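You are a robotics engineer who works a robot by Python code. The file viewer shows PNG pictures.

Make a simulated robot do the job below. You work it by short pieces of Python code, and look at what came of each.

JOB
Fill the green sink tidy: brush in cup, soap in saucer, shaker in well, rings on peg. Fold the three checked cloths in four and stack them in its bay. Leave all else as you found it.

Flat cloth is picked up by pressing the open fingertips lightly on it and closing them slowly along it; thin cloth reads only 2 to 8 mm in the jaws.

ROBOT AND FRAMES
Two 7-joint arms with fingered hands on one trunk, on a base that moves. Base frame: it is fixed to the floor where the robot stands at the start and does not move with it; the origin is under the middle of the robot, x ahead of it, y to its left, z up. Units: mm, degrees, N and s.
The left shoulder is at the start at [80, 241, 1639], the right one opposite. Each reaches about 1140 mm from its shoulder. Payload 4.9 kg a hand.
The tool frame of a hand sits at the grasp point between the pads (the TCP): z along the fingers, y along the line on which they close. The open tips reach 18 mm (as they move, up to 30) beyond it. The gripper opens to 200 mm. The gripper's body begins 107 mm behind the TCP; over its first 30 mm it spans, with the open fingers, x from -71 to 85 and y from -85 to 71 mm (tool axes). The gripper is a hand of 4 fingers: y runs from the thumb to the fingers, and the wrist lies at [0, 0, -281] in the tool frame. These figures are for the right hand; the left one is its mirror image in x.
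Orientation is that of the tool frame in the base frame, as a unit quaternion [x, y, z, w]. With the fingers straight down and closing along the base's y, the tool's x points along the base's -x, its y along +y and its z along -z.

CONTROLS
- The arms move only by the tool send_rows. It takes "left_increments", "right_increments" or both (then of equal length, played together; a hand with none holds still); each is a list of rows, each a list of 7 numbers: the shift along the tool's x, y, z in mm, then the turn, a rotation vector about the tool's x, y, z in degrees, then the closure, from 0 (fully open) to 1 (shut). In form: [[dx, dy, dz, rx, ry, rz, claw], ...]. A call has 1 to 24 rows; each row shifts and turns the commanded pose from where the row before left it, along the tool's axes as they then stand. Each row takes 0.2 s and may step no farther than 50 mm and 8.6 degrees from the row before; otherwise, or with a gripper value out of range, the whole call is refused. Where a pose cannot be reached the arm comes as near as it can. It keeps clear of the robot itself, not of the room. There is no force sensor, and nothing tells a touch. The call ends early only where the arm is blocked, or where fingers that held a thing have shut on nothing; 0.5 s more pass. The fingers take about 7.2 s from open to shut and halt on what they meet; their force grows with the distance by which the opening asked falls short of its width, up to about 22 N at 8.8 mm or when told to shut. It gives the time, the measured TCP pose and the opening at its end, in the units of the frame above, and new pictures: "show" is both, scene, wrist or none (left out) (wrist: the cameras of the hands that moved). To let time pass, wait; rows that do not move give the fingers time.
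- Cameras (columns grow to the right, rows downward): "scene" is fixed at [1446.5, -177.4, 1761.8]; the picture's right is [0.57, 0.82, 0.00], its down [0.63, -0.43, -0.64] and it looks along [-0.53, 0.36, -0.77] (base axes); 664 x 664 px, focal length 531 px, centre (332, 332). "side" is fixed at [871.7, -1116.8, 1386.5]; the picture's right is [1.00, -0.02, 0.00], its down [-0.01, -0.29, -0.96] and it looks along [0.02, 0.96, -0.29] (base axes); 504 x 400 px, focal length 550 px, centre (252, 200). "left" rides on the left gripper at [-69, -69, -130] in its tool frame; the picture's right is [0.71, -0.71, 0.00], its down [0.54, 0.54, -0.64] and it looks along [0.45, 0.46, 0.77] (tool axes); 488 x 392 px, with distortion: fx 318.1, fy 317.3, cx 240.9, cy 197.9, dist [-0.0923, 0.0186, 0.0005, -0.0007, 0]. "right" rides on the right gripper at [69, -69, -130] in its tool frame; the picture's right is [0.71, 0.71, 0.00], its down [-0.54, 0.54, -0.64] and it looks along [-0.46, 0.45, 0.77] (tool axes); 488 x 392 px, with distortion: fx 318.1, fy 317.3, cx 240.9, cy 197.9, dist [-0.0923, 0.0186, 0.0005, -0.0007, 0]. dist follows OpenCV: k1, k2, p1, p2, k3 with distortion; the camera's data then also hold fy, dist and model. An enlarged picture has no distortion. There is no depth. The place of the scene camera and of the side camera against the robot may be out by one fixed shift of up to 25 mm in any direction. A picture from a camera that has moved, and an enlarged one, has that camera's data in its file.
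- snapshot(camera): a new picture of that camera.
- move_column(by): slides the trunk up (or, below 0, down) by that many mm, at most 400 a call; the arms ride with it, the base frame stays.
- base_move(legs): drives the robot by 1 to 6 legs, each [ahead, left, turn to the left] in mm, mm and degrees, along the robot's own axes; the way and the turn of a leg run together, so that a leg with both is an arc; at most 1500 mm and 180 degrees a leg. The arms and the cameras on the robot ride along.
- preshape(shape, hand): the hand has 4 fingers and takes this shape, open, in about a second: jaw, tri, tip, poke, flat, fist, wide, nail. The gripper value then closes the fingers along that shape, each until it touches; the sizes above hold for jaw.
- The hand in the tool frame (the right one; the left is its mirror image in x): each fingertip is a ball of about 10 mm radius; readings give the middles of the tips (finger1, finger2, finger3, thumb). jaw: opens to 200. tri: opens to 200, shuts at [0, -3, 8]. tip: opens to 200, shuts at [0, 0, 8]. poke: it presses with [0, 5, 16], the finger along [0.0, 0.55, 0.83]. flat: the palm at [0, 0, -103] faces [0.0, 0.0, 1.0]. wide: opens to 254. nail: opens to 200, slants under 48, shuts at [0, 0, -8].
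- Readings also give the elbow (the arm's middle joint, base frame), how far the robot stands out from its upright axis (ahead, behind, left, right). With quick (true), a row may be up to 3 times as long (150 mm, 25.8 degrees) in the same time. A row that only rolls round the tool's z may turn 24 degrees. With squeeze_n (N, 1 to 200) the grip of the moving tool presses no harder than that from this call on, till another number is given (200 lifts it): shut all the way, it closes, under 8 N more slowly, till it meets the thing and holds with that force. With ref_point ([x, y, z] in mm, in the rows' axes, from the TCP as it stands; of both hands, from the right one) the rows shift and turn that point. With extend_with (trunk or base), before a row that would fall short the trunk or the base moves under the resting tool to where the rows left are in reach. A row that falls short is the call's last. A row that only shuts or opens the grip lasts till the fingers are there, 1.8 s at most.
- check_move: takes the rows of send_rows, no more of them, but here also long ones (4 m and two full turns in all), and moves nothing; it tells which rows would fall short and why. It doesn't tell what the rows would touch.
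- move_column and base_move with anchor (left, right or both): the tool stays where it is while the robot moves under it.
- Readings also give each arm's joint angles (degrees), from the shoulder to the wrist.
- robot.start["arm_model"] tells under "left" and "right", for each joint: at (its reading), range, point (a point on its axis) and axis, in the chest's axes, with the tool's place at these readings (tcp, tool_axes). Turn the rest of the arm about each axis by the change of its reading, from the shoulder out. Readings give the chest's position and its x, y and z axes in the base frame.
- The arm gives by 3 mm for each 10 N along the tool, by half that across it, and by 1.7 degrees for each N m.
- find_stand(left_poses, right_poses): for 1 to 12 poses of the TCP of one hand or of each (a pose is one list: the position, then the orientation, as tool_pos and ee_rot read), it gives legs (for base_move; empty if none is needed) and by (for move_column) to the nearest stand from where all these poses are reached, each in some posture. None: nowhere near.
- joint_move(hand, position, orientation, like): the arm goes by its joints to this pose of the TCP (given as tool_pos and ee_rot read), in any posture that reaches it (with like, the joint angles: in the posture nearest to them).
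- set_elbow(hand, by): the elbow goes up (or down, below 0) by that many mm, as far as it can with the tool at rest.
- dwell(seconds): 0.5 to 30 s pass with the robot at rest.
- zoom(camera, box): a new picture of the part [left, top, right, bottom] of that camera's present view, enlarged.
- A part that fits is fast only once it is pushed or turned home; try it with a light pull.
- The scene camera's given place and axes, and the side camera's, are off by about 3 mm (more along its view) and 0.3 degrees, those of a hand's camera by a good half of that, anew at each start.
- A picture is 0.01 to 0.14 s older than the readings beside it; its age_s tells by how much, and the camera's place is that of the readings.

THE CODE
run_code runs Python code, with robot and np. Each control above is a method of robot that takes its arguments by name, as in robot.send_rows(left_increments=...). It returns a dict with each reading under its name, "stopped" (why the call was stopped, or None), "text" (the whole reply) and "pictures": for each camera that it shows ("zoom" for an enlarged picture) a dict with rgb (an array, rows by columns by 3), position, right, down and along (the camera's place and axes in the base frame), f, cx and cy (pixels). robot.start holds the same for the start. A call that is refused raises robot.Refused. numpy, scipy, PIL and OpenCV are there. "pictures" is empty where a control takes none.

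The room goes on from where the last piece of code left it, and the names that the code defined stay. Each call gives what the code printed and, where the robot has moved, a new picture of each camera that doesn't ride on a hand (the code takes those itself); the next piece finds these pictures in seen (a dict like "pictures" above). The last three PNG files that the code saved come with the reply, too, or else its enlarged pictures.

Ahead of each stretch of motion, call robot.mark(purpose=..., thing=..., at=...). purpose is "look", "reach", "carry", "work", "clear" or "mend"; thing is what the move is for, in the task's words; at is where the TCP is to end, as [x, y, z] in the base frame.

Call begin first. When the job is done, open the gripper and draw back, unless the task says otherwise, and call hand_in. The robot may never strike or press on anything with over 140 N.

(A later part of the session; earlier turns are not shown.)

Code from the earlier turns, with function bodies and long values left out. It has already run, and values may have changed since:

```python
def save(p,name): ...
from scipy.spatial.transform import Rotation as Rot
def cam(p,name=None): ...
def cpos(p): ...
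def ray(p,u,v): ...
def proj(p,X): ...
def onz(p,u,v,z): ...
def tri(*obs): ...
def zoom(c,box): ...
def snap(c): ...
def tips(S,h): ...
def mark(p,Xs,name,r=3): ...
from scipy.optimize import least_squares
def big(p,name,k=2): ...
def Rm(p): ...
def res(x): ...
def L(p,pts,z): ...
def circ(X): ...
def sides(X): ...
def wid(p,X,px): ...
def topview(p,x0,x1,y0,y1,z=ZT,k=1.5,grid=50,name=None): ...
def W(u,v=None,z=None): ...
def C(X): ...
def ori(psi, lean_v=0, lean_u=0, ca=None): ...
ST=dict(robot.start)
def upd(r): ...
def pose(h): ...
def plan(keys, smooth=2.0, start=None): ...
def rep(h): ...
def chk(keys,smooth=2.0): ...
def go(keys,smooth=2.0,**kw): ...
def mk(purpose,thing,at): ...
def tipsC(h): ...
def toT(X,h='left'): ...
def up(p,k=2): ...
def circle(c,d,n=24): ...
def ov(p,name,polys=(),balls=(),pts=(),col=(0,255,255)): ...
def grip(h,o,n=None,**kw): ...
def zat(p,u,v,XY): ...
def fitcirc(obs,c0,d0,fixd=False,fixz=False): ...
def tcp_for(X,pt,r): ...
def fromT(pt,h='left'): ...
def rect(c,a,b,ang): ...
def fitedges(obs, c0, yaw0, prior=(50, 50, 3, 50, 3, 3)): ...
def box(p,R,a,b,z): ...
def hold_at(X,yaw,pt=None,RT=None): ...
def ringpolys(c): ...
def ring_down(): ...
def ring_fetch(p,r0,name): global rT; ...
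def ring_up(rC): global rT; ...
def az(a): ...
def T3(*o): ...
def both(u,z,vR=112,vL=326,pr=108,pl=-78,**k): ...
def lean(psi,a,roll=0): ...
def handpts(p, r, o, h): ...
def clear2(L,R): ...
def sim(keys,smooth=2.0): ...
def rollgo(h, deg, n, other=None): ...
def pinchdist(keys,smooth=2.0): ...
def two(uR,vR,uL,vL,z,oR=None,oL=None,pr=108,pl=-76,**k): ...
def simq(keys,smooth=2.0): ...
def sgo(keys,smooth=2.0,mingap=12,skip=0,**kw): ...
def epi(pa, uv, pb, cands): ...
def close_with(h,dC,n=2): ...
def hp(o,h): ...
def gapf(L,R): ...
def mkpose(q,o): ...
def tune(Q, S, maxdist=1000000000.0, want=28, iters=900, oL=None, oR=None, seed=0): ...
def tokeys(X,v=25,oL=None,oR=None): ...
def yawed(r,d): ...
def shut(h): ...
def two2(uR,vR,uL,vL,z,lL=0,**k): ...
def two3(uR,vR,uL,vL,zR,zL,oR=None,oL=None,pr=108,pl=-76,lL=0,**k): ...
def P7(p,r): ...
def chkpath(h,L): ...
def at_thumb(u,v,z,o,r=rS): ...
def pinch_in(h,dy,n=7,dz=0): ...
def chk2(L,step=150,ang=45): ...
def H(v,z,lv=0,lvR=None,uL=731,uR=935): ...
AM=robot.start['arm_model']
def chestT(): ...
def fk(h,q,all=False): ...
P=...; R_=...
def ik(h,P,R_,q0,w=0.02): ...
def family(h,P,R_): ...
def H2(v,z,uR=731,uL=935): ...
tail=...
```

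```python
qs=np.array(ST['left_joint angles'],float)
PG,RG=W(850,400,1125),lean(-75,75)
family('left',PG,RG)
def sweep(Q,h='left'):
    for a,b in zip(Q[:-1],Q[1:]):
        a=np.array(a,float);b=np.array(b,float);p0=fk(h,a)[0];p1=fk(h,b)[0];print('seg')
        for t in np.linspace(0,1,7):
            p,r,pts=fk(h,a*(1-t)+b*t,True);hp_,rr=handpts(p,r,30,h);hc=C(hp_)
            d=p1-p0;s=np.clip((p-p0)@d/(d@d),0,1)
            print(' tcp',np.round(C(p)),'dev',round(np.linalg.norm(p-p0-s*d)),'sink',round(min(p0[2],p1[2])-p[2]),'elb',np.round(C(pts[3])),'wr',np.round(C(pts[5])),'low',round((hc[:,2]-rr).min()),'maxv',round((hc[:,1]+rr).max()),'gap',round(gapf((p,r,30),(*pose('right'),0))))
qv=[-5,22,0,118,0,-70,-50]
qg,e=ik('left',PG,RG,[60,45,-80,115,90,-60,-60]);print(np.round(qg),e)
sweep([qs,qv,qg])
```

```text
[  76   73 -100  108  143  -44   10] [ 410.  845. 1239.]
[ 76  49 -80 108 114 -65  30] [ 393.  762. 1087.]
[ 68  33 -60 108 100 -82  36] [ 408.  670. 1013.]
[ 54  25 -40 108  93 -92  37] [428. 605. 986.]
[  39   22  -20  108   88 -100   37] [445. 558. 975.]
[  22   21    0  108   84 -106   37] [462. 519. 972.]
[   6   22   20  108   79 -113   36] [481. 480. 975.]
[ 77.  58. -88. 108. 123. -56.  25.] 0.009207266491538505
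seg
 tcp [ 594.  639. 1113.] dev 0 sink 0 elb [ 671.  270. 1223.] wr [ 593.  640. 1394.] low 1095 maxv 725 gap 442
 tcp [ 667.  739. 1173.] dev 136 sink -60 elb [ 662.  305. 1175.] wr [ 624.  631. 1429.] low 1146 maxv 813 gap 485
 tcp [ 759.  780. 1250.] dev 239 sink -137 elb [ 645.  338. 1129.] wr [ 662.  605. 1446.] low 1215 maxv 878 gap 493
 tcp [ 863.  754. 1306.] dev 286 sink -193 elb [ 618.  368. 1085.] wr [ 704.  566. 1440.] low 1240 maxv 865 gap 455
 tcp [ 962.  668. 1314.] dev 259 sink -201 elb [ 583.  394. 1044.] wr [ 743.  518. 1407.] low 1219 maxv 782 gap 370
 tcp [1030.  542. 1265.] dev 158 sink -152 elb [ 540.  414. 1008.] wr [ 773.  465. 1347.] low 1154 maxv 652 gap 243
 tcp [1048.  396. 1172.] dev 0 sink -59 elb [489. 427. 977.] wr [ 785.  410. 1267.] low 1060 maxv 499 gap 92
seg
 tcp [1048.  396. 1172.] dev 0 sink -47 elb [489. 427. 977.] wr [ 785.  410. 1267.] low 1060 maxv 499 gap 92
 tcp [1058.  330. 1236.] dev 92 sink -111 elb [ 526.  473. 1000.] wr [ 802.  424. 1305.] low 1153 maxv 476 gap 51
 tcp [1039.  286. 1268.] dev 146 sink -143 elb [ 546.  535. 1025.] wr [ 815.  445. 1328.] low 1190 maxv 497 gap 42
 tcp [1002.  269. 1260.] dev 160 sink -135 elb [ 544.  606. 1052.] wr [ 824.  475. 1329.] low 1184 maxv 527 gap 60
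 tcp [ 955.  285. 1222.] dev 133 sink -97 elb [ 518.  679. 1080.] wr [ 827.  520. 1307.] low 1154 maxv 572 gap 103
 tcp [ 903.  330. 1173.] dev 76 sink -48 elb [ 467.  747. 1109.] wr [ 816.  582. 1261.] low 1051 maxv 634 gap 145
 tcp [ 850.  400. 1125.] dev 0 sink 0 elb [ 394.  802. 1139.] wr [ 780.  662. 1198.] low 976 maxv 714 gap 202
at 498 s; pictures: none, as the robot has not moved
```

```python
PA,RA=W(1000,430,1200),lean(-10,58)
def sol(h,P,R_,q3,seed=None):
    lo,hi=np.array(AM[h]['range']).T;best=None
    for q0 in([seed] if seed is not None else [])+[[-0.5*q3,60,q3,110,-np.sign(q3)*60,-60,0],[-0.4*q3,20,q3,110,-0.5*q3,-60,0]]:
        def f(q):
            p,r=fk(h,q);return np.r_[p-P,300*(r*R_.inv()).as_rotvec(),3*(q[2]-q3)]
        s=least_squares(f,np.clip(q0,lo+1,hi-1),bounds=(lo,hi))
        if best is None or s.cost<best.cost-0.5: best=s
    return best.x,best.cost
Qs=[]
for q3 in(85,45,-45,-80):
    q,c=sol('left',PA,RA,q3);print(np.round(q),round(c,1));Qs.append(q)
sweep(Qs)
chkpath('left',[(W(760,560,1160),lean(-12,15)),(PA,RA)])
```

```text
[-55.  76.  85. 123. -25. -86.  17.] 0.0
[-35.  38.  45. 123.  -1. -97.  60.] 0.0
[ 39.  38. -45. 123.  23. -87. 106.] 0.0
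[ 59.  69. -80. 123.  34. -69. 139.] 0.0
seg
 tcp [1000.  430. 1200.] dev 0 sink 0 elb [ 574.  112. 1270.] wr [ 766.  471. 1349.] low 1072 maxv 524 gap 192
 tcp [1008.  458. 1227.] dev 40 sink -27 elb [ 585.  139. 1227.] wr [ 765.  487. 1364.] low 1095 maxv 551 gap 225
 tcp [1013.  473. 1247.] dev 65 sink -47 elb [ 590.  170. 1185.] wr [ 764.  495. 1375.] low 1112 maxv 564 gap 243
 tcp [1014.  474. 1255.] dev 73 sink -55 elb [ 588.  202. 1145.] wr [ 764.  496. 1380.] low 1120 maxv 566 gap 247
 tcp [1014.  466. 1251.] dev 64 sink -51 elb [ 581.  236. 1107.] wr [ 765.  491. 1378.] low 1116 maxv 558 gap 239
 tcp [1009.  450. 1233.] dev 40 sink -33 elb [ 568.  270. 1071.] wr [ 765.  482. 1367.] low 1100 maxv 543 gap 219
 tcp [1000.  430. 1200.] dev 0 sink 0 elb [ 548.  302. 1039.] wr [ 766.  471. 1349.] low 1072 maxv 524 gap 192
seg
 tcp [1000.  430. 1200.] dev 0 sink 0 elb [ 548.  302. 1039.] wr [ 766.  471. 1349.] low 1072 maxv 524 gap 192
 tcp [1015.  439. 1265.] dev 67 sink -65 elb [ 572.  352. 1043.] wr [ 766.  475. 1389.] low 1129 maxv 532 gap 222
 tcp [1022.  440. 1306.] dev 109 sink -106 elb [ 586.  405. 1046.] wr [ 765.  475. 1414.] low 1166 maxv 533 gap 237
 tcp [1023.  436. 1321.] dev 123 sink -121 elb [ 588.  459. 1047.] wr [ 764.  471. 1422.] low 1178 maxv 529 gap 234
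 tcp [1022.  430. 1306.] dev 108 sink -106 elb [ 578.  513. 1046.] wr [ 765.  468. 1414.] low 1165 maxv 523 gap 227
 tcp [1015.  428. 1265.] dev 66 sink -65 elb [ 557.  564. 1044.] wr [ 766.  467. 1389.] low 1128 maxv 521 gap 212
 tcp [1000.  430. 1200.] dev 0 sink 0 elb [ 526.  609. 1040.] wr [ 766.  471. 1349.] low 1072 maxv 524 gap 192
seg
 tcp [1000.  430. 1200.] dev 0 sink 0 elb [ 526.  609. 1040.] wr [ 766.  471. 1349.] low 1072 maxv 524 gap 192
 tcp [1007.  419. 1224.] dev 28 sink -24 elb [ 537.  640. 1066.] wr [ 767.  464. 1363.] low 1093 maxv 516 gap 190
 tcp [1010.  411. 1239.] dev 44 sink -39 elb [ 543.  670. 1094.] wr [ 767.  458. 1371.] low 1105 maxv 510 gap 188
 tcp [1011.  406. 1243.] dev 50 sink -43 elb [ 544.  700. 1123.] wr [ 767.  455. 1373.] low 1108 maxv 507 gap 186
 tcp [1010.  407. 1237.] dev 45 sink -37 elb [ 542.  729. 1155.] wr [ 767.  456. 1370.] low 1103 maxv 508 gap 184
 tcp [1006.  414. 1222.] dev 28 sink -22 elb [ 534.  757. 1187.] wr [ 767.  461. 1361.] low 1091 maxv 513 gap 185
 tcp [1000.  430. 1200.] dev 0 sink 0 elb [ 523.  783. 1220.] wr [ 766.  471. 1349.] low 1072 maxv 524 gap 192
4 every row is in reach
at 501 s; pictures: scene, side
```

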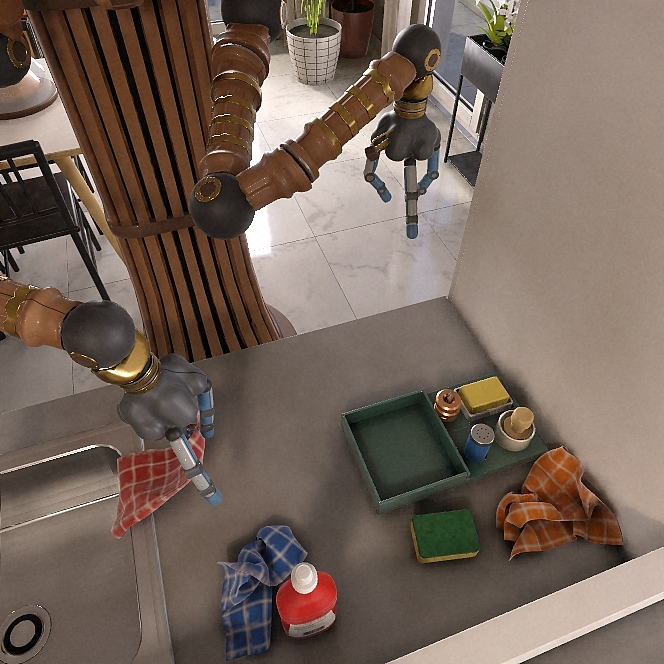

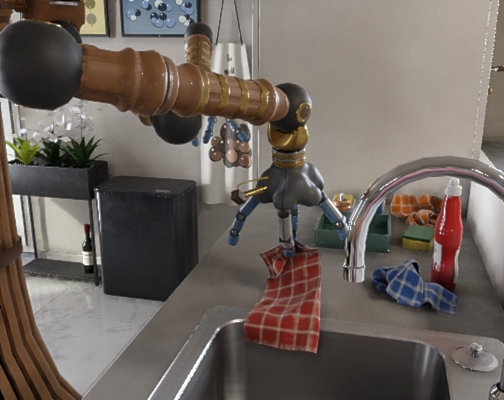

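```python
mk('mend','red cloth',PA)
sgo([{'left':(W(760,550,1160),lean(-12,15),40),'v':42},{'left':(PA,RA,50),'v':42}])
r=upd(robot.set_elbow(hand='left',by=-320));print(r['stopped']);rep('left')
PG,RG=W(860,380,1135),lean(-65,68)
qg,c=sol('left',PG,RG,-80,[70,50,-80,110,100,-60,40]);print(np.round(qg),c)
sweep([ST['left_joint angles'],qg])
```

```text
gap [431, 411, 385, 363, 346, 333, 311, 282, 255, 229, 207, 192, 187] lowest [1072.  987.]
rows 13 t 504.2
left tcp [ 998.88  428.32 1200.9 ] zaxis [56.4 -8.7] psi -10.4 w 51.5 elbow [ 582.13  103.18 1389.  ] q [-56.1, 92.3, 94.9, 124.2, -30.6, -79.0, 0.5]
None
left tcp [ 999.33  428.96 1200.2 ] zaxis [56.4 -8.4] psi -10.2 w 51.5 elbow [ 553.74  247.76 1072.  ] q [-43.9, 44.3, 57.3, 124.1, -6.9, -96.7, 50.5]
[ 76.  49. -80. 117.  96. -59.  50.] 1.1006781460512801e-25
seg
 tcp [ 993.  428. 1205.] dev 0 sink -70 elb [ 551.  244. 1073.] wr [ 758.  469. 1353.] low 1077 maxv 521 gap 191
 tcp [1028.  432. 1378.] dev 177 sink -243 elb [ 608.  332. 1086.] wr [ 760.  494. 1436.] low 1231 maxv 546 gap 246
 tcp [1018.  399. 1475.] dev 273 sink -340 elb [ 632.  434. 1095.] wr [ 757.  503. 1485.] low 1334 maxv 555 gap 259
 tcp [ 998.  354. 1472.] dev 277 sink -337 elb [ 621.  539. 1100.] wr [ 763.  507. 1488.] low 1345 maxv 559 gap 231
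 tcp [ 974.  332. 1386.] dev 206 sink -251 elb [ 574.  636. 1100.] wr [ 776.  523. 1444.] low 1263 maxv 575 gap 196
 tcp [ 930.  346. 1259.] dev 104 sink -124 elb [ 496.  714. 1096.] wr [ 779.  561. 1358.] low 1128 maxv 613 gap 165
 tcp [ 860.  380. 1135.] dev 0 sink 0 elb [ 393.  763. 1089.] wr [ 750.  616. 1240.] low 994 maxv 668 gap 185
at 507 s; pictures: scene, side
```

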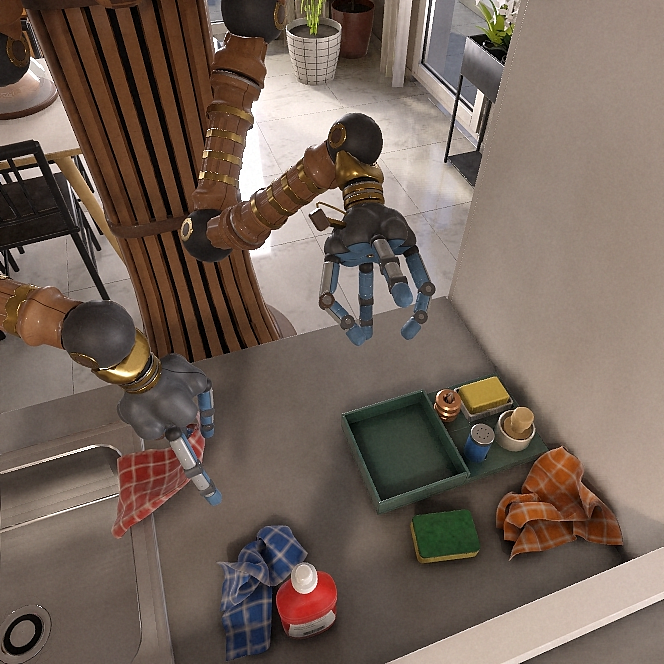

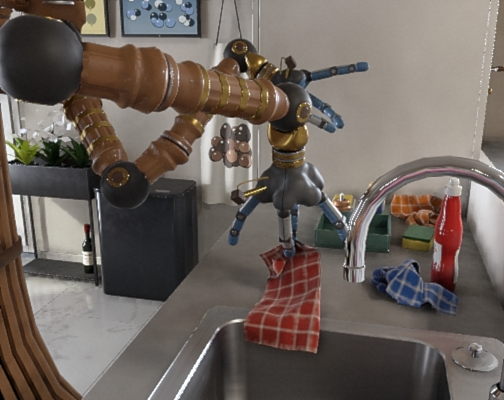

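```python
PB,RB=W(985,410,1195),lean(-22,62)
qb,c=sol('left',PB,RB,-45,[39,38,-45,123,30,-87,100]);print(np.round(qb),c)
sweep([ST['left_joint angles'],qb])
mk('mend','red cloth',PB)
try:
    r=upd(robot.joint_move(hand='left',position=[float(a) for a in PB],orientation=[float(a) for a in RB.as_quat()],like=[float(a) for a in qb]))
    print(r['stopped'],ST['clock'])
except robot.Refused as e: print('refused',e)
rep('left');rep('right')
```

```text
[ 43.  33. -45. 124.  34. -80.  94.] 6.235954238012645e-26
seg
 tcp [ 993.  428. 1205.] dev 0 sink -10 elb [ 551.  244. 1073.] wr [ 758.  469. 1353.] low 1077 maxv 521 gap 191
 tcp [1015.  455. 1298.] dev 99 sink -103 elb [ 584.  311. 1069.] wr [ 757.  486. 1404.] low 1157 maxv 547 gap 247
 tcp [1022.  461. 1354.] dev 156 sink -159 elb [ 599.  382. 1064.] wr [ 754.  493. 1432.] low 1208 maxv 552 gap 263
 tcp [1023.  451. 1368.] dev 168 sink -173 elb [ 596.  451. 1056.] wr [ 754.  493. 1437.] low 1221 maxv 545 gap 258
 tcp [1020.  436. 1341.] dev 139 sink -146 elb [ 576.  514. 1046.] wr [ 756.  493. 1419.] low 1195 maxv 545 gap 241
 tcp [1009.  422. 1279.] dev 76 sink -84 elb [ 541.  568. 1034.] wr [ 758.  496. 1381.] low 1138 maxv 548 gap 216
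 tcp [ 985.  410. 1195.] dev 0 sink 0 elb [ 495.  609. 1021.] wr [ 755.  503. 1327.] low 1061 maxv 555 gap 184
None 513.9
left tcp [ 984.68  410.23 1194.7 ] zaxis [ 55.1 -19.1] psi -21.9 w 51.5 elbow [ 489.19  739.82 1108.  ] q [60.1, 51.6, -70.9, 124.9, 38.9, -67.1, 113.1]
right tcp [ 955.52  140.39 1007.6 ] zaxis [ 0.  13.9] psi 0.2 w 0.0 elbow [ 703.2  -244.32 1367.  ] q [34.1, 90.0, -101.9, 90.0, 98.0, -66.5, -34.9]
at 514 s; pictures: scene, side
```

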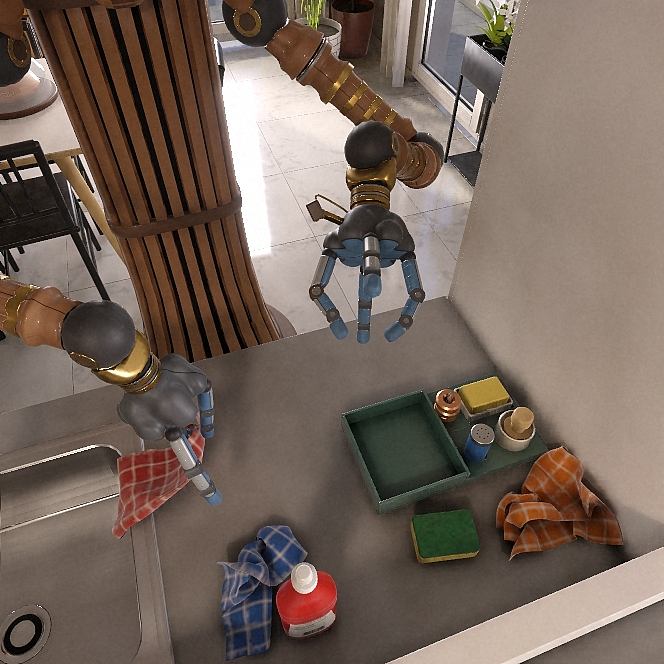

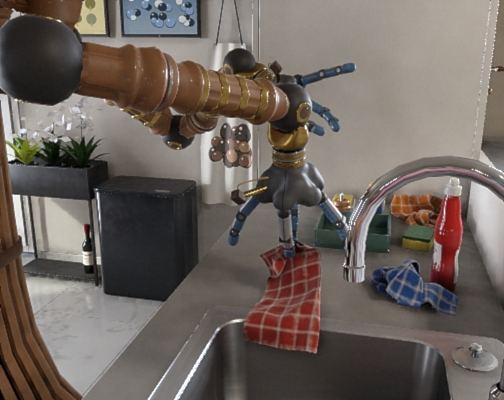

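```python
chk2([{'left':(W(860,380,1135),lean(-70,75)),'right':(W(900,100,1285),ori(0))}]+tail+[{'left':(W(900,400,1100),ori(-100)),'right':(W(680,20,990),ori(-90,0,52))},{'right':(W(745,20,919),ori(-90,0,52))},{'right':(W(850,20,1040),ori(-90,0,25))},{'right':(W(940,20,940),ori(-90,0,-10))}],step=200,ang=50)
```

```text
[2, 5, 7, 8, 10, 11, 12, 15, 16, 17, 18] right hand would fall short: row 14, 15, 16 (row 14: joint 4 at its end (1 is at the shoulder); short by 14.0 mm and 19.0 degrees; another posture of the arm reaches the last pose; with extend_with the robot looks for a place from which the rows are in reach)
at 517 s; pictures: scene, side
```

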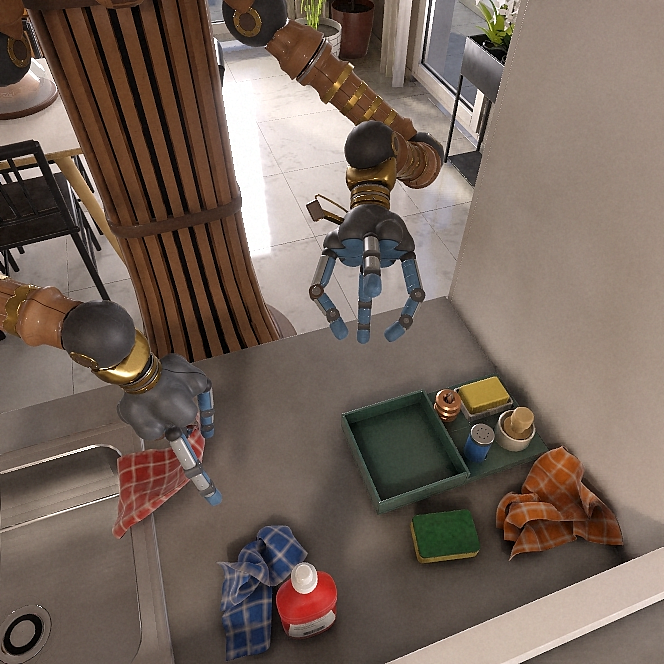

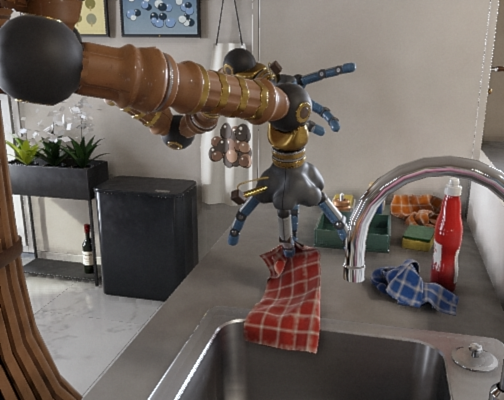

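```python
chk2([{'left':(W(860,380,1135),lean(-70,75)),'right':(W(900,100,1285),ori(0))}]+tail+[{'left':(W(900,80,1050),ori(-130)),'right':(W(760,-250,1040),ori(10))},{'left':(W(690,20,990),ori(-90,0,52))},{'left':(W(745,20,919),ori(-90,0,52))},{'left':(W(850,20,1040),ori(-90,0,25))},{'left':(W(940,20,940),ori(-90,0,-5))}],step=200,ang=50)
keys=[{'right':(W(940,125,1130),ori(-25,5),None),'left':(W(930,410,1170),lean(-50,70),50),'v':28},
      {'right':(W(900,100,1290),ori(-85),None),'left':(W(870,330,1110),lean(-80,82),50),'v':28}]
mk('mend','red cloth',W(870,330,1110))
sgo(keys)
robot.dwell(seconds=1.5)
pl=snap('left');save(up(pl,2),'s1.png')
pd=zoom('side',[180,100,370,252]); save(pd,'s2.png')
pz=zoom('scene',[60,260,260,460]); save(pz,'s3.png')
```

```text
[2, 5, 7, 8, 10, 11, 12, 14, 16, 17, 18, 19] every row is in reach
gap [179, 177, 174, 173, 179, 183, 163, 147, 137, 128, 105, 91, 89, 90] lowest [956. 995.]
rows 14 t 522.5
left tcp [ 870.08  329.83 1110.1 ] zaxis [  9.8 -77.5] psi -80.0 w 51.5 elbow [ 430.36  704.39 1042.  ] q [67.1, 40.4, -75.3, 102.7, 113.8, -66.4, 24.8]
right tcp [ 901.5   100.14 1290.7 ] zaxis [-0.2 -0.1] psi -85.1 w 0.0 elbow [ 669.18 -241.02 1540.  ] q [36.2, 111.1, -85.6, 94.6, 111.4, -92.6, 56.7]
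at 525 s; pictures: scene, side, s1.png, s2.png, s3.png
```

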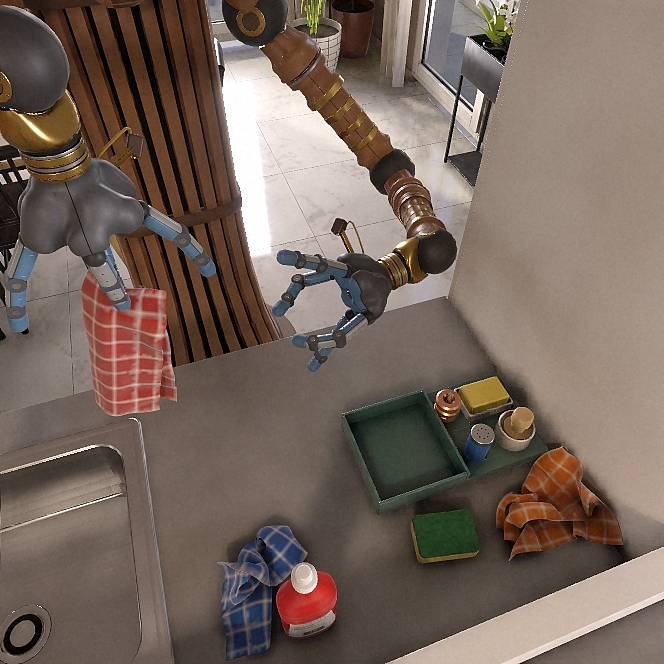

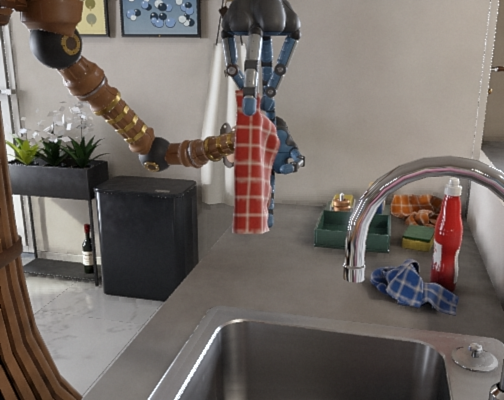

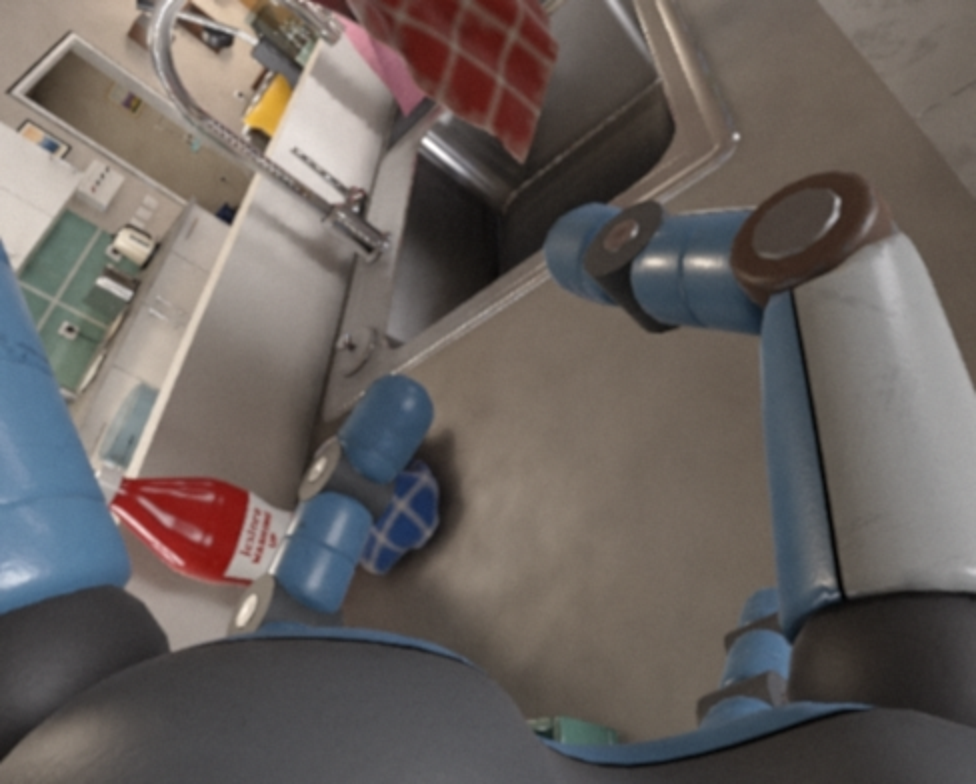

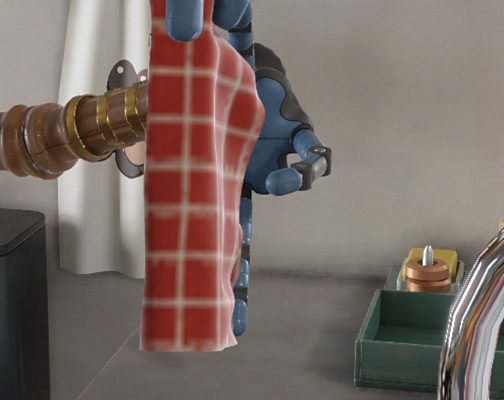

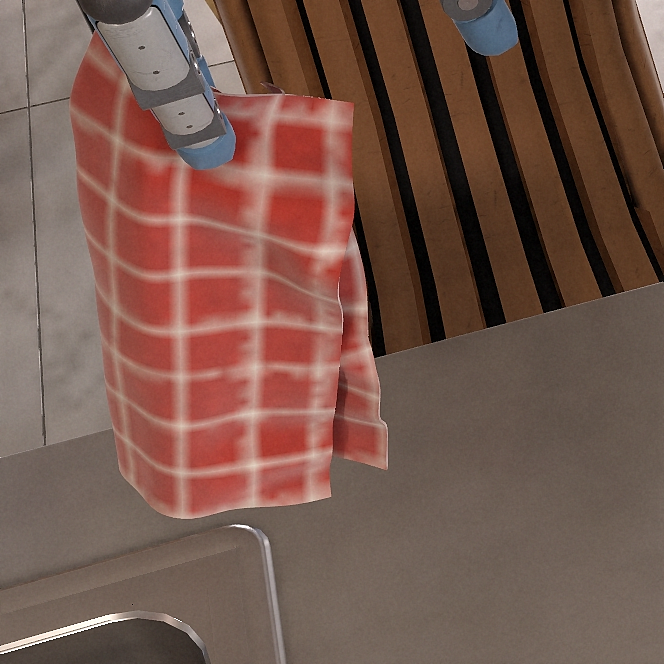

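```python
import inspect
ps=snap('scene');pl=snap('left');pd=zoom('side',[180,100,370,252]);pz=zoom('scene',[60,260,260,460])
save(ps,'a.png');save(up(pl),'b.png');save(pz,'c.png')
rep('left');rep('right')
```

```text
left tcp [ 870.08  329.83 1110.1 ] zaxis [  9.8 -77.5] psi -80.0 w 51.5 elbow [ 430.36  704.39 1042.  ] q [67.1, 40.4, -75.3, 102.7, 113.8, -66.4, 24.8]
right tcp [ 901.5   100.14 1290.7 ] zaxis [-0.2 -0.1] psi -85.1 w 0.0 elbow [ 669.18 -241.02 1540.  ] q [36.2, 111.1, -85.6, 94.6, 111.4, -92.6, 56.7]
at 525 s; pictures: a.png, b.png, c.png
```

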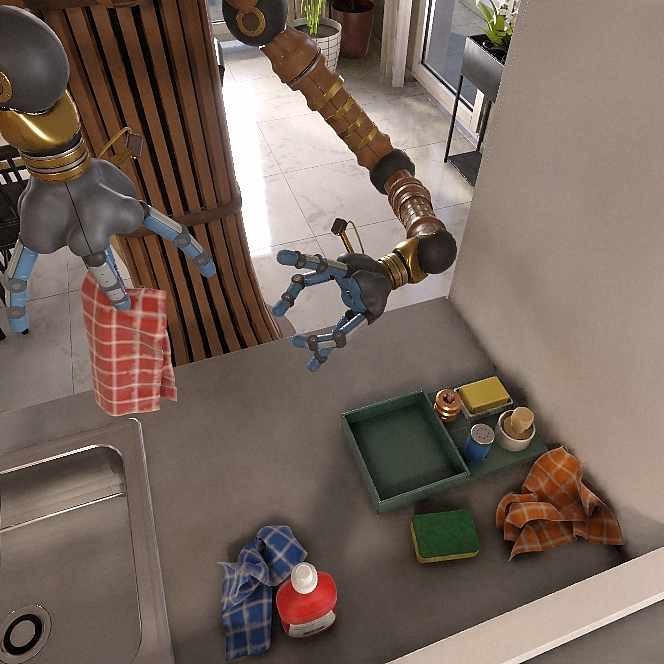

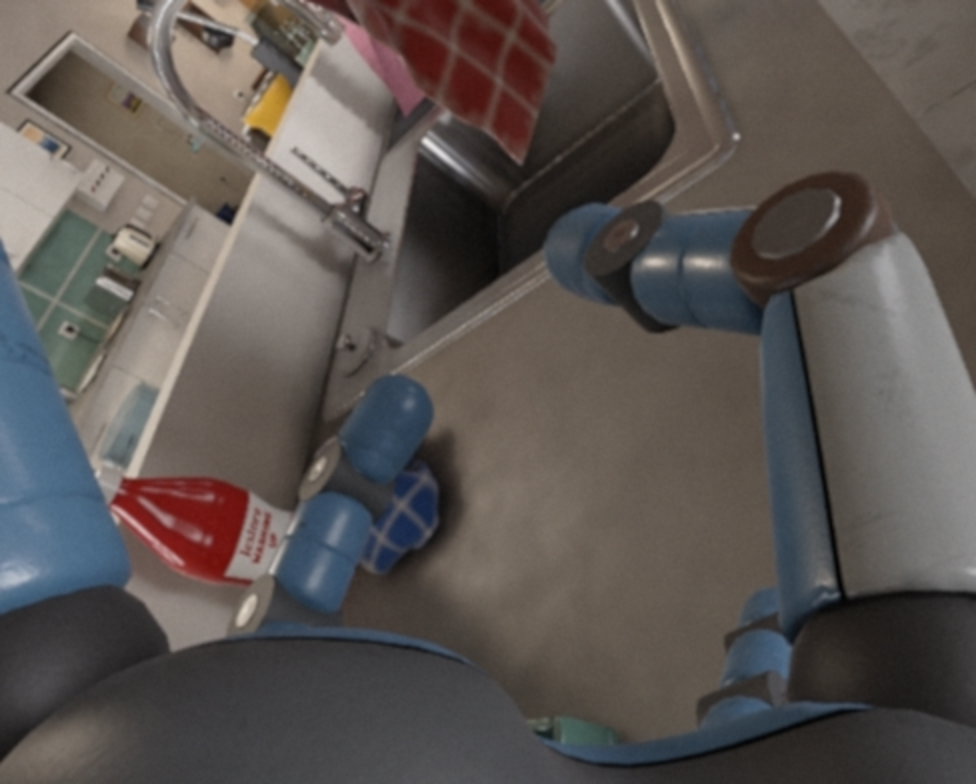

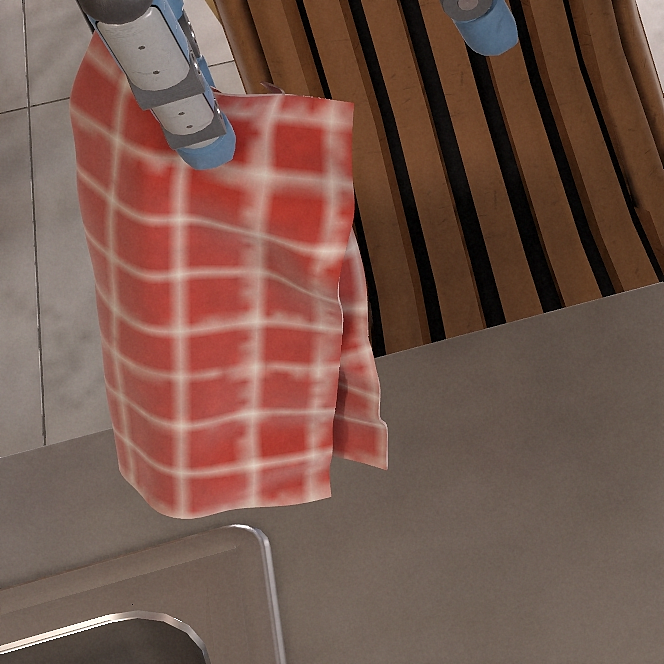

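```python
save(pd,'a.png')
pl2=zoom('left',[170,0,330,130]);save(pl2,'b.png')
pl_=up(pl)
A=T3((pz,387,470),(pl_,522,164))
```

```text
[ 912.29  118.48 1043.97] [0.5, 0.5]
at 525 s; pictures: a.png, b.png
```

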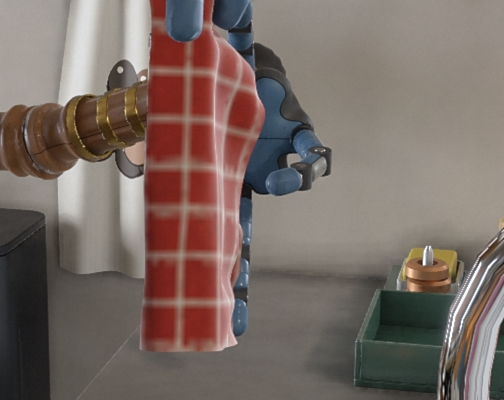

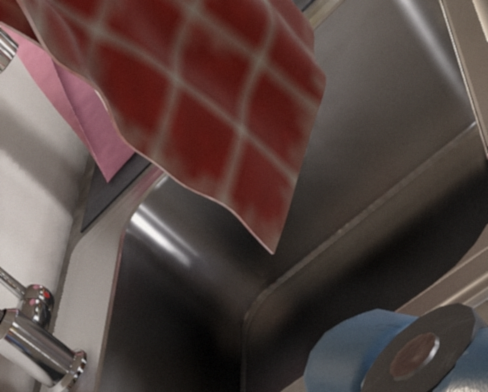

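```python
print(C(cpos(pl)))
for uv in[(387,470),(330,497),(335,457)]:
    T3((pz,*uv),(pl2,273,253))
for uv in[(387,470),(330,497)]:
    for s in[(236,345),(222,350),(140,350)]:
        print(uv,s,end=' ');T3((pz,*uv),(pd,*s))
ov(pl2,'a.png',polys=[np.array([ray(pz,*uv)[0]+ray(pz,*uv)[1]*t for t in np.linspace(700,1100,20)]) for uv in[(387,470),(330,497),(380,420),(180,518),(120,470)]])
ov(up(pd),'b.png',polys=[np.array([ray(pz,*uv)[0]+ray(pz,*uv)[1]*t for t in np.linspace(700,1100,20)]) for uv in[(387,470),(330,497),(380,420),(180,518),(120,470)]])
```

```text
[ 781.54  435.   1196.1 ]
[ 912.53  118.55 1044.19] [0.4, 0.4]
[ 918.59   92.53 1035.97] [4.9, 4.9]
[ 909.42  102.78 1045.56] [10.7, 10.7]
(387, 470) (236, 345) [ 913.61  118.32 1039.19] [3.4, 3.4]
(387, 470) (222, 350) [ 905.73  117.54 1032.99] [0.6, 0.6]
(387, 470) (140, 350) [ 864.14  113.64 1015.15] [23.0, 23.0]
(330, 497) (236, 345) [ 921.85   91.26 1047.31] [0.3, 0.3]
(330, 497) (222, 350) [ 914.3   90.2 1041.4] [2.5, 2.5]
(330, 497) (140, 350) [ 874.44   85.13 1024.65] [25.4, 25.4]
at 525 s; pictures: a.png, b.png
```

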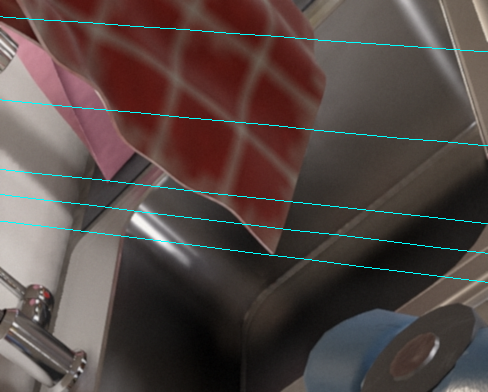

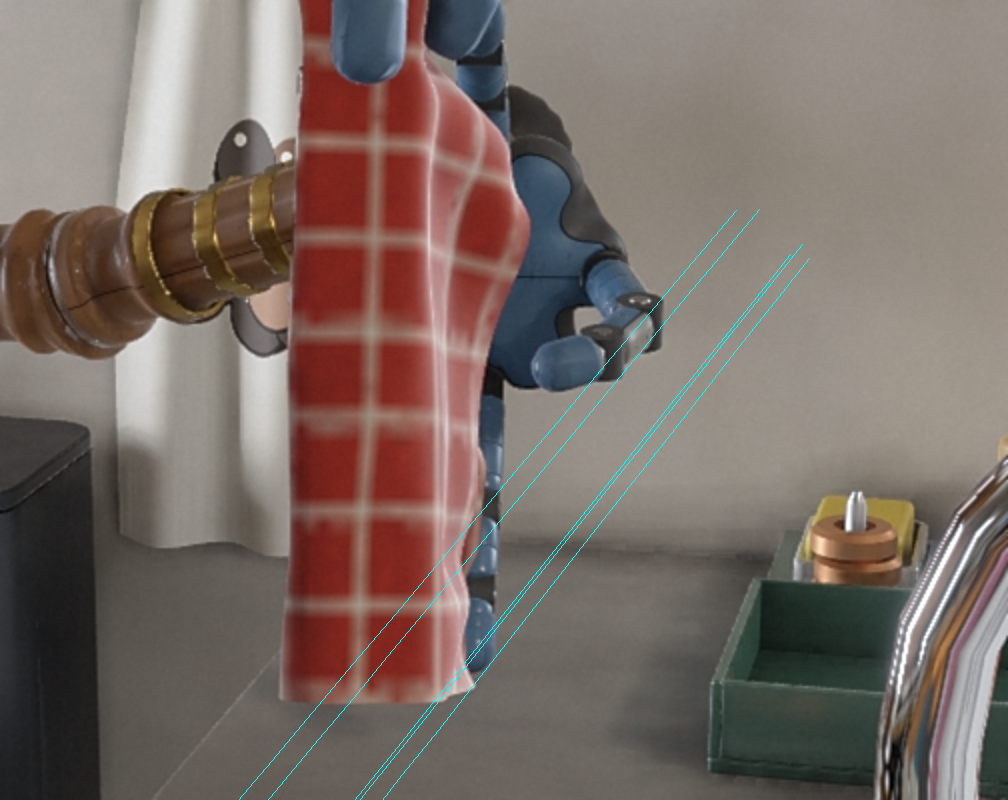

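```python
L=[(273,253),(250,228),(228,207),(195,190),(165,173),(130,148),(110,120),(103,98),(60,66),(20,28)]
for uv in[(387,428),(380,415),(380,390),(370,345),(367,300)]: epi(pz,uv,pl2,L)
L=[(273,253),(297,180),(312,130),(326,78)]
for uv in[(360,463),(336,457)]: epi(pz,uv,pl2,L)
for roll in(-18,18):
    r=lean(-90,80,roll);print(roll,np.round(C(r.apply([146,0,-13]))),np.round(C(r.apply([0,1,0])),2),np.round(C(r.apply([0,0,1])),2),np.round(C(r.apply([-69,-69,-130]))))
```

```text
0.0 [ 908.9   125.47 1071.55] [231.03 209.9 ]
0.0 [ 914.12  125.49 1089.74] [185.69 184.72]
0.0 [ 916.24  129.9  1110.67] [137.24 153.17]
0.0 [ 910.53  132.2  1136.74] [88.17 86.97]
1.0 [ 908.95  137.93 1163.72] [20. 28.]
0.1 [ 906.03  107.35 1045.88] [282.1  225.31]
0.0 [ 899.72   96.97 1047.46] [291.21 197.62]
-18 [ -45.   37. -134.] [ 0.95  0.05 -0.3 ] [ 0.   -0.98 -0.17] [-44. 113. 108.]
18 [  45.   37. -134.] [ 0.95 -0.05  0.3 ] [ 0.   -0.98 -0.17] [-87. 120.  66.]
at 525 s; pictures: none, as the robot has not moved
```

```python
r=lean(-94,80,16);g=W(903,108,1065);P=g-r.apply([0,0,10])
keys=[{'left':(P-r.apply([0,0,70]),r,38)},{'left':(P,r,38),'v':25}]
chk(keys)
mk('reach','red cloth corner',P)
sgo(keys)
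pl=snap('left');pz=zoom('scene',[110,330,250,470]);save(up(pl),'a.png');save(pz,'b.png')
```

```text
rows 9
every row is in reach
left fingertips at the last pose, as now bent (base frame): [[861.0, -118.0, 1207.0], [932.0, -140.0, 1075.0], [953.0, -98.0, 931.0], [869.0, -115.0, 1056.0]]
gap [82, 58, 37, 39, 57, 69, 62, 60, 60] lowest [ 920. 1273.]
rows 9 t 526.8
left tcp [ 902.73  117.96 1066.4 ] zaxis [ -4. -79.] psi -97.0 w 37.4 elbow [ 567.8  608.7 1068. ] q [35.8, 44.8, -69.9, 86.0, 114.7, -62.5, 2.1]
at 527 s; pictures: scene, side, a.png, b.png
```

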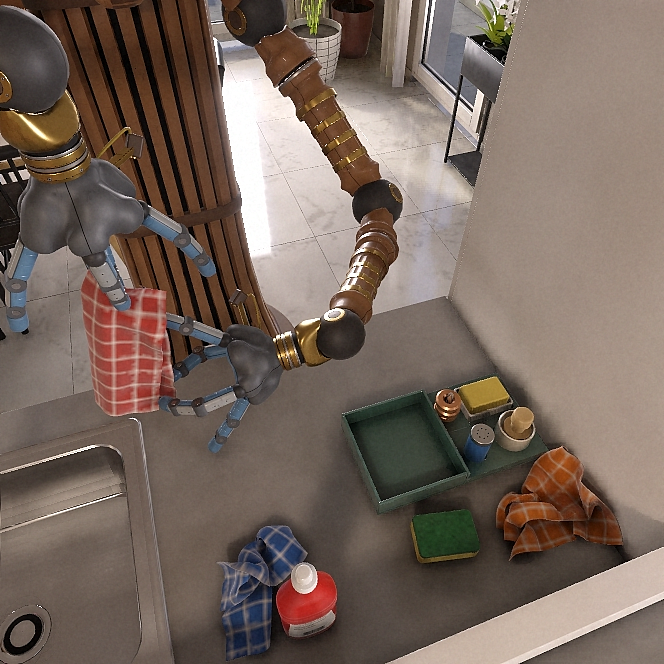

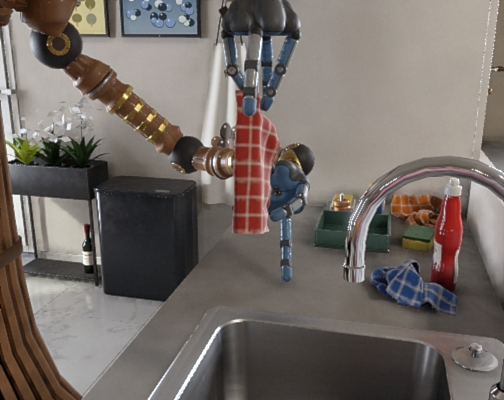

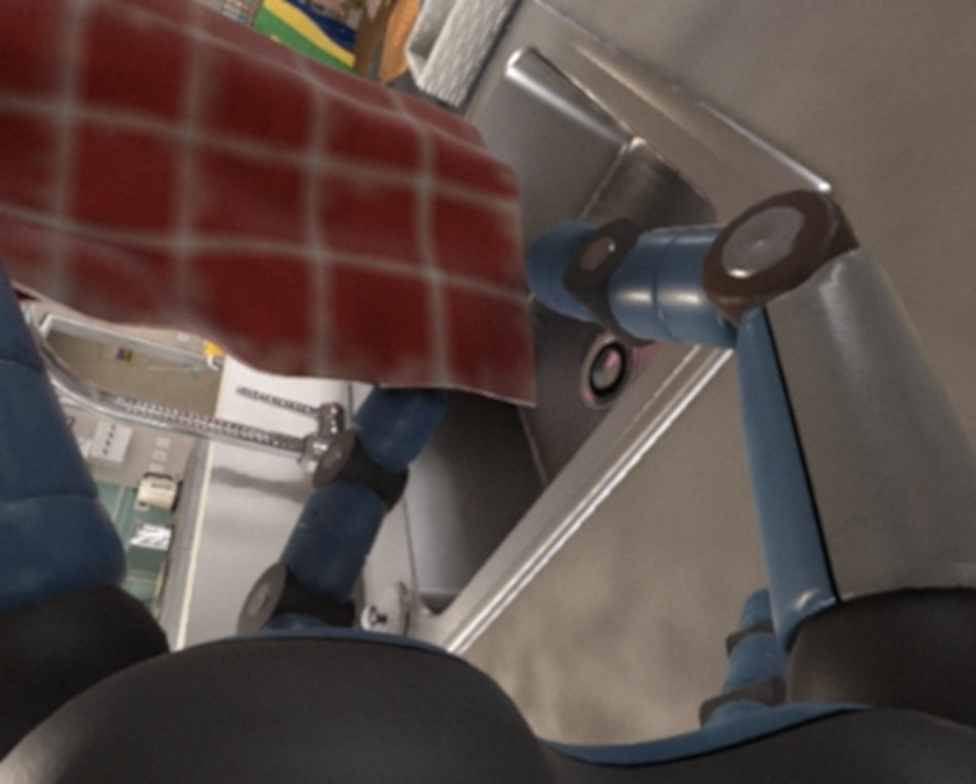

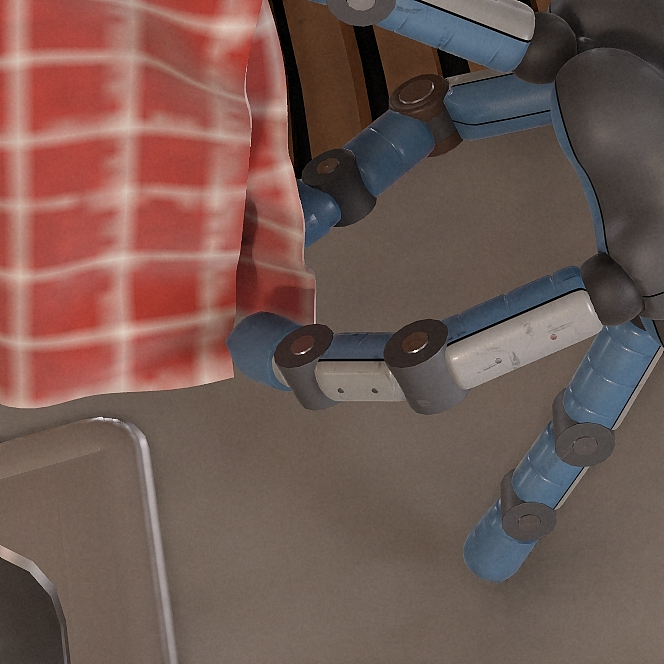

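```python
shut('left')
pl=snap('left');pz=zoom('scene',[110,330,250,470]);save(up(pl),'a.png');save(pz,'b.png')
```

```text
shut None 532.2 0.0 [[-130.3, 0.2, -2.0], [-0.3, 4.4, 11.3], [129.9, -0.3, -2.4], [0.0, -9.4, 11.0]]
at 533 s; pictures: scene, side, a.png, b.png
```

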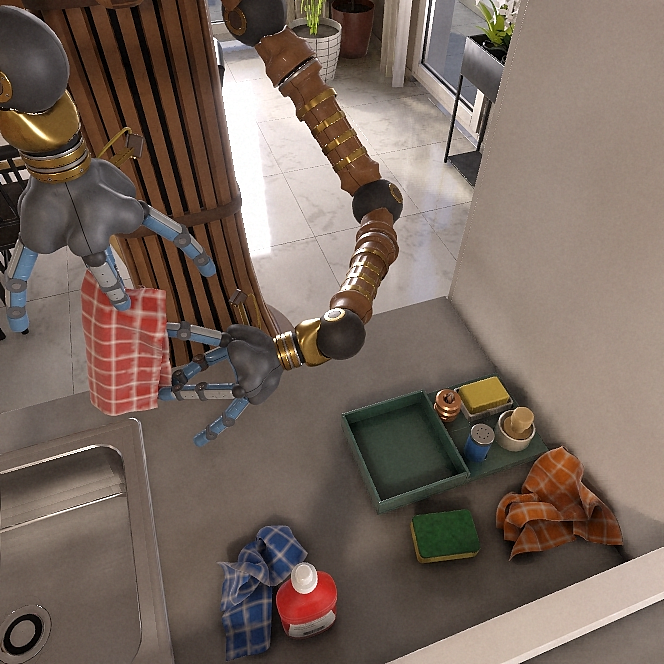

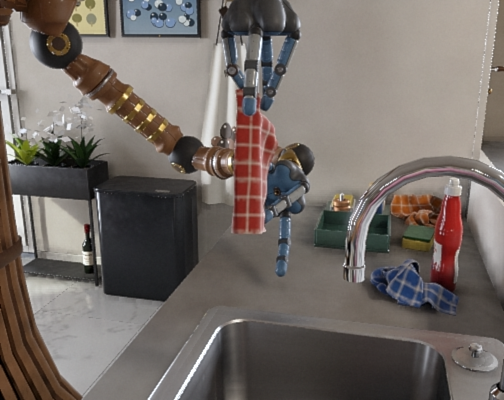

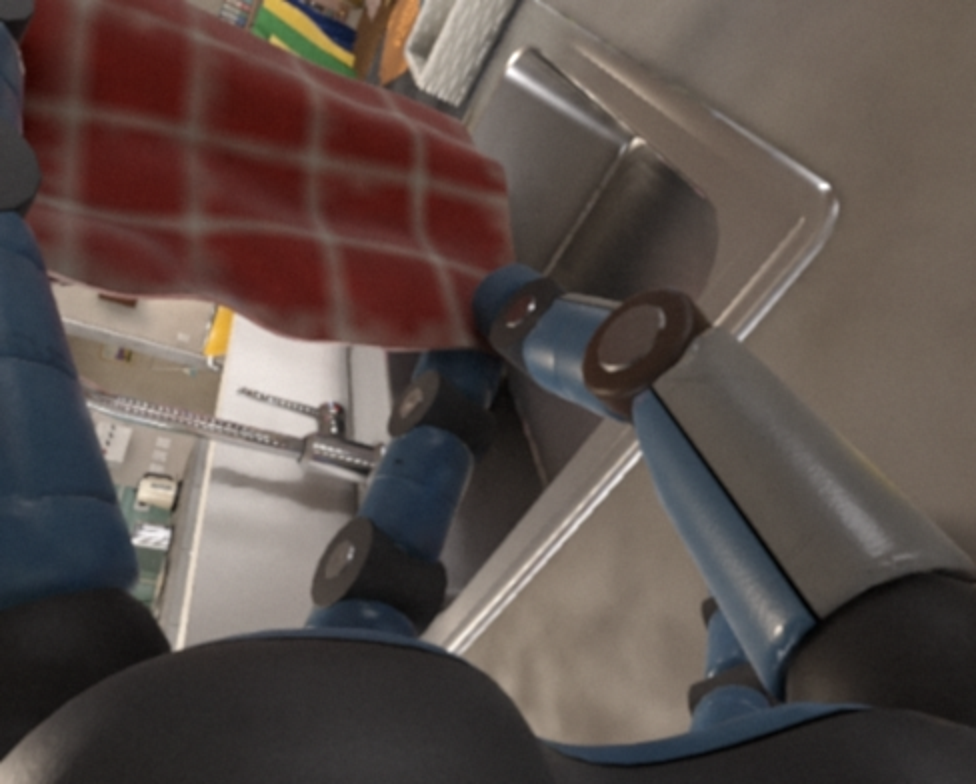

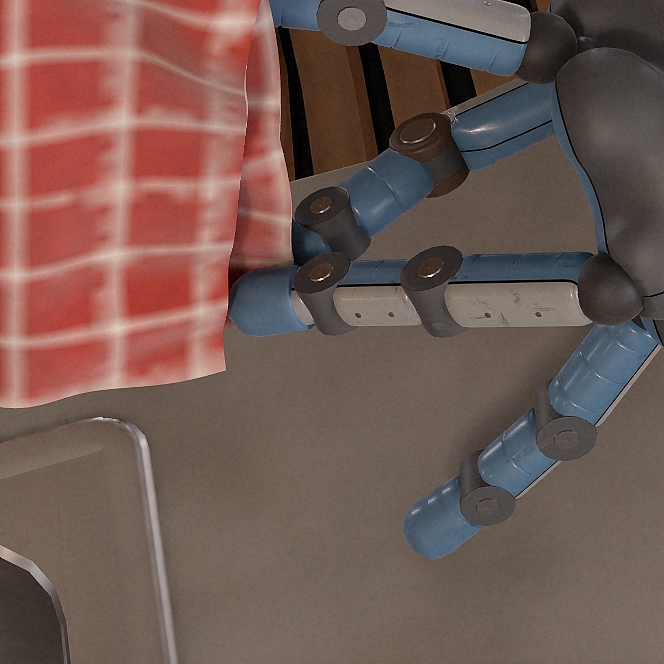

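```python
Q=[[898,160,1130,-90,68,14, 900,40,1280,-80,-5,0],
   [893,170,1215,-85,40,8, 900,-10,1240,-75,-20,0],
   [885,150,1290,-80,5,0, 895,-5,1180,-70,-35,0]]
S=[[15,15,15,12,10,10, 15,15,15,15,10,10],[15,15,15,12,10,10, 15,15,15,15,10,10],[3,5,0,8,5,0, 15,15,15,15,12,10]]
X=tune(Q,S,maxdist=214,want=26,iters=1200)
keys=tokeys(X,v=28,oL=0,oR=0)
pinchdist(keys);chk(keys);sim(keys)
```

```text
[ 11.6  26.  205.5]
[[ 896  162 1124  -86   65   13  900   40 1286  -75   -7   -1]
 [ 896  171 1215  -80   40    4  896  -12 1245  -61  -24   -7]
 [ 884  150 1290  -76    6    0  884   -9 1177  -70  -35   -3]]
dist [210, 199, 190, 183, 173, 167, 169, 169, 166, 168, 176, 185, 189]
rows 13
every row is in reach
left fingertips at the last pose, as now bent (base frame): [[891.0, -200.0, 1297.0], [898.0, -85.0, 1280.0], [896.0, 30.0, 1271.0], [883.0, -85.0, 1280.0]]
right fingertips at the last pose, as now bent (base frame): [[837.0, -140.0, 1238.0], [858.0, -228.0, 1167.0], [864.0, -327.0, 1104.0], [838.0, -233.0, 1166.0]]
gap [84, 71, 64, 45, 29, 29, 37, 38, 31, 27, 26, 29, 30] lowest [ 950. 1094.]
at 535 s; pictures: scene, side
```

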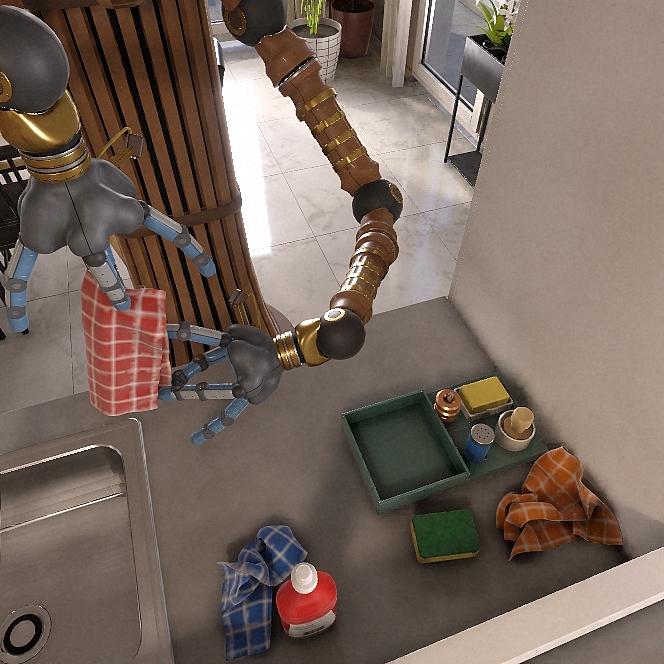

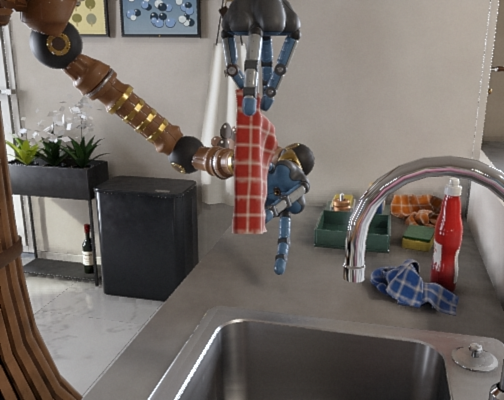

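```python
mk('work','red cloth',keys[-1]['left'][0])
sgo(keys)
pz=zoom('scene',[20,200,290,470]);pd=zoom('side',[160,60,370,258]);save(pz,'a.png');save(pd,'b.png')
```

```text
gap [84, 71, 64, 45, 29, 29, 37, 38, 31, 27, 26, 29, 30] lowest [ 950. 1094.]
rows 13 t 538.4
left tcp [ 884.99  150.17 1290.7 ] zaxis [ 1.4 -5.9] psi -76.1 w 0.0 elbow [ 705.27  555.46 1492.  ] q [18.7, 104.3, -80.2, 89.4, 104.9, -93.3, 85.1]
right tcp [ 883.72   -8.15 1176.4 ] zaxis [-11.3  33.1] psi -67.9 w 0.0 elbow [ 592.95 -381.53 1341.  ] q [56.8, 84.7, -80.5, 94.9, 118.4, -87.1, 18.5]
at 539 s; pictures: scene, side, a.png, b.png
```

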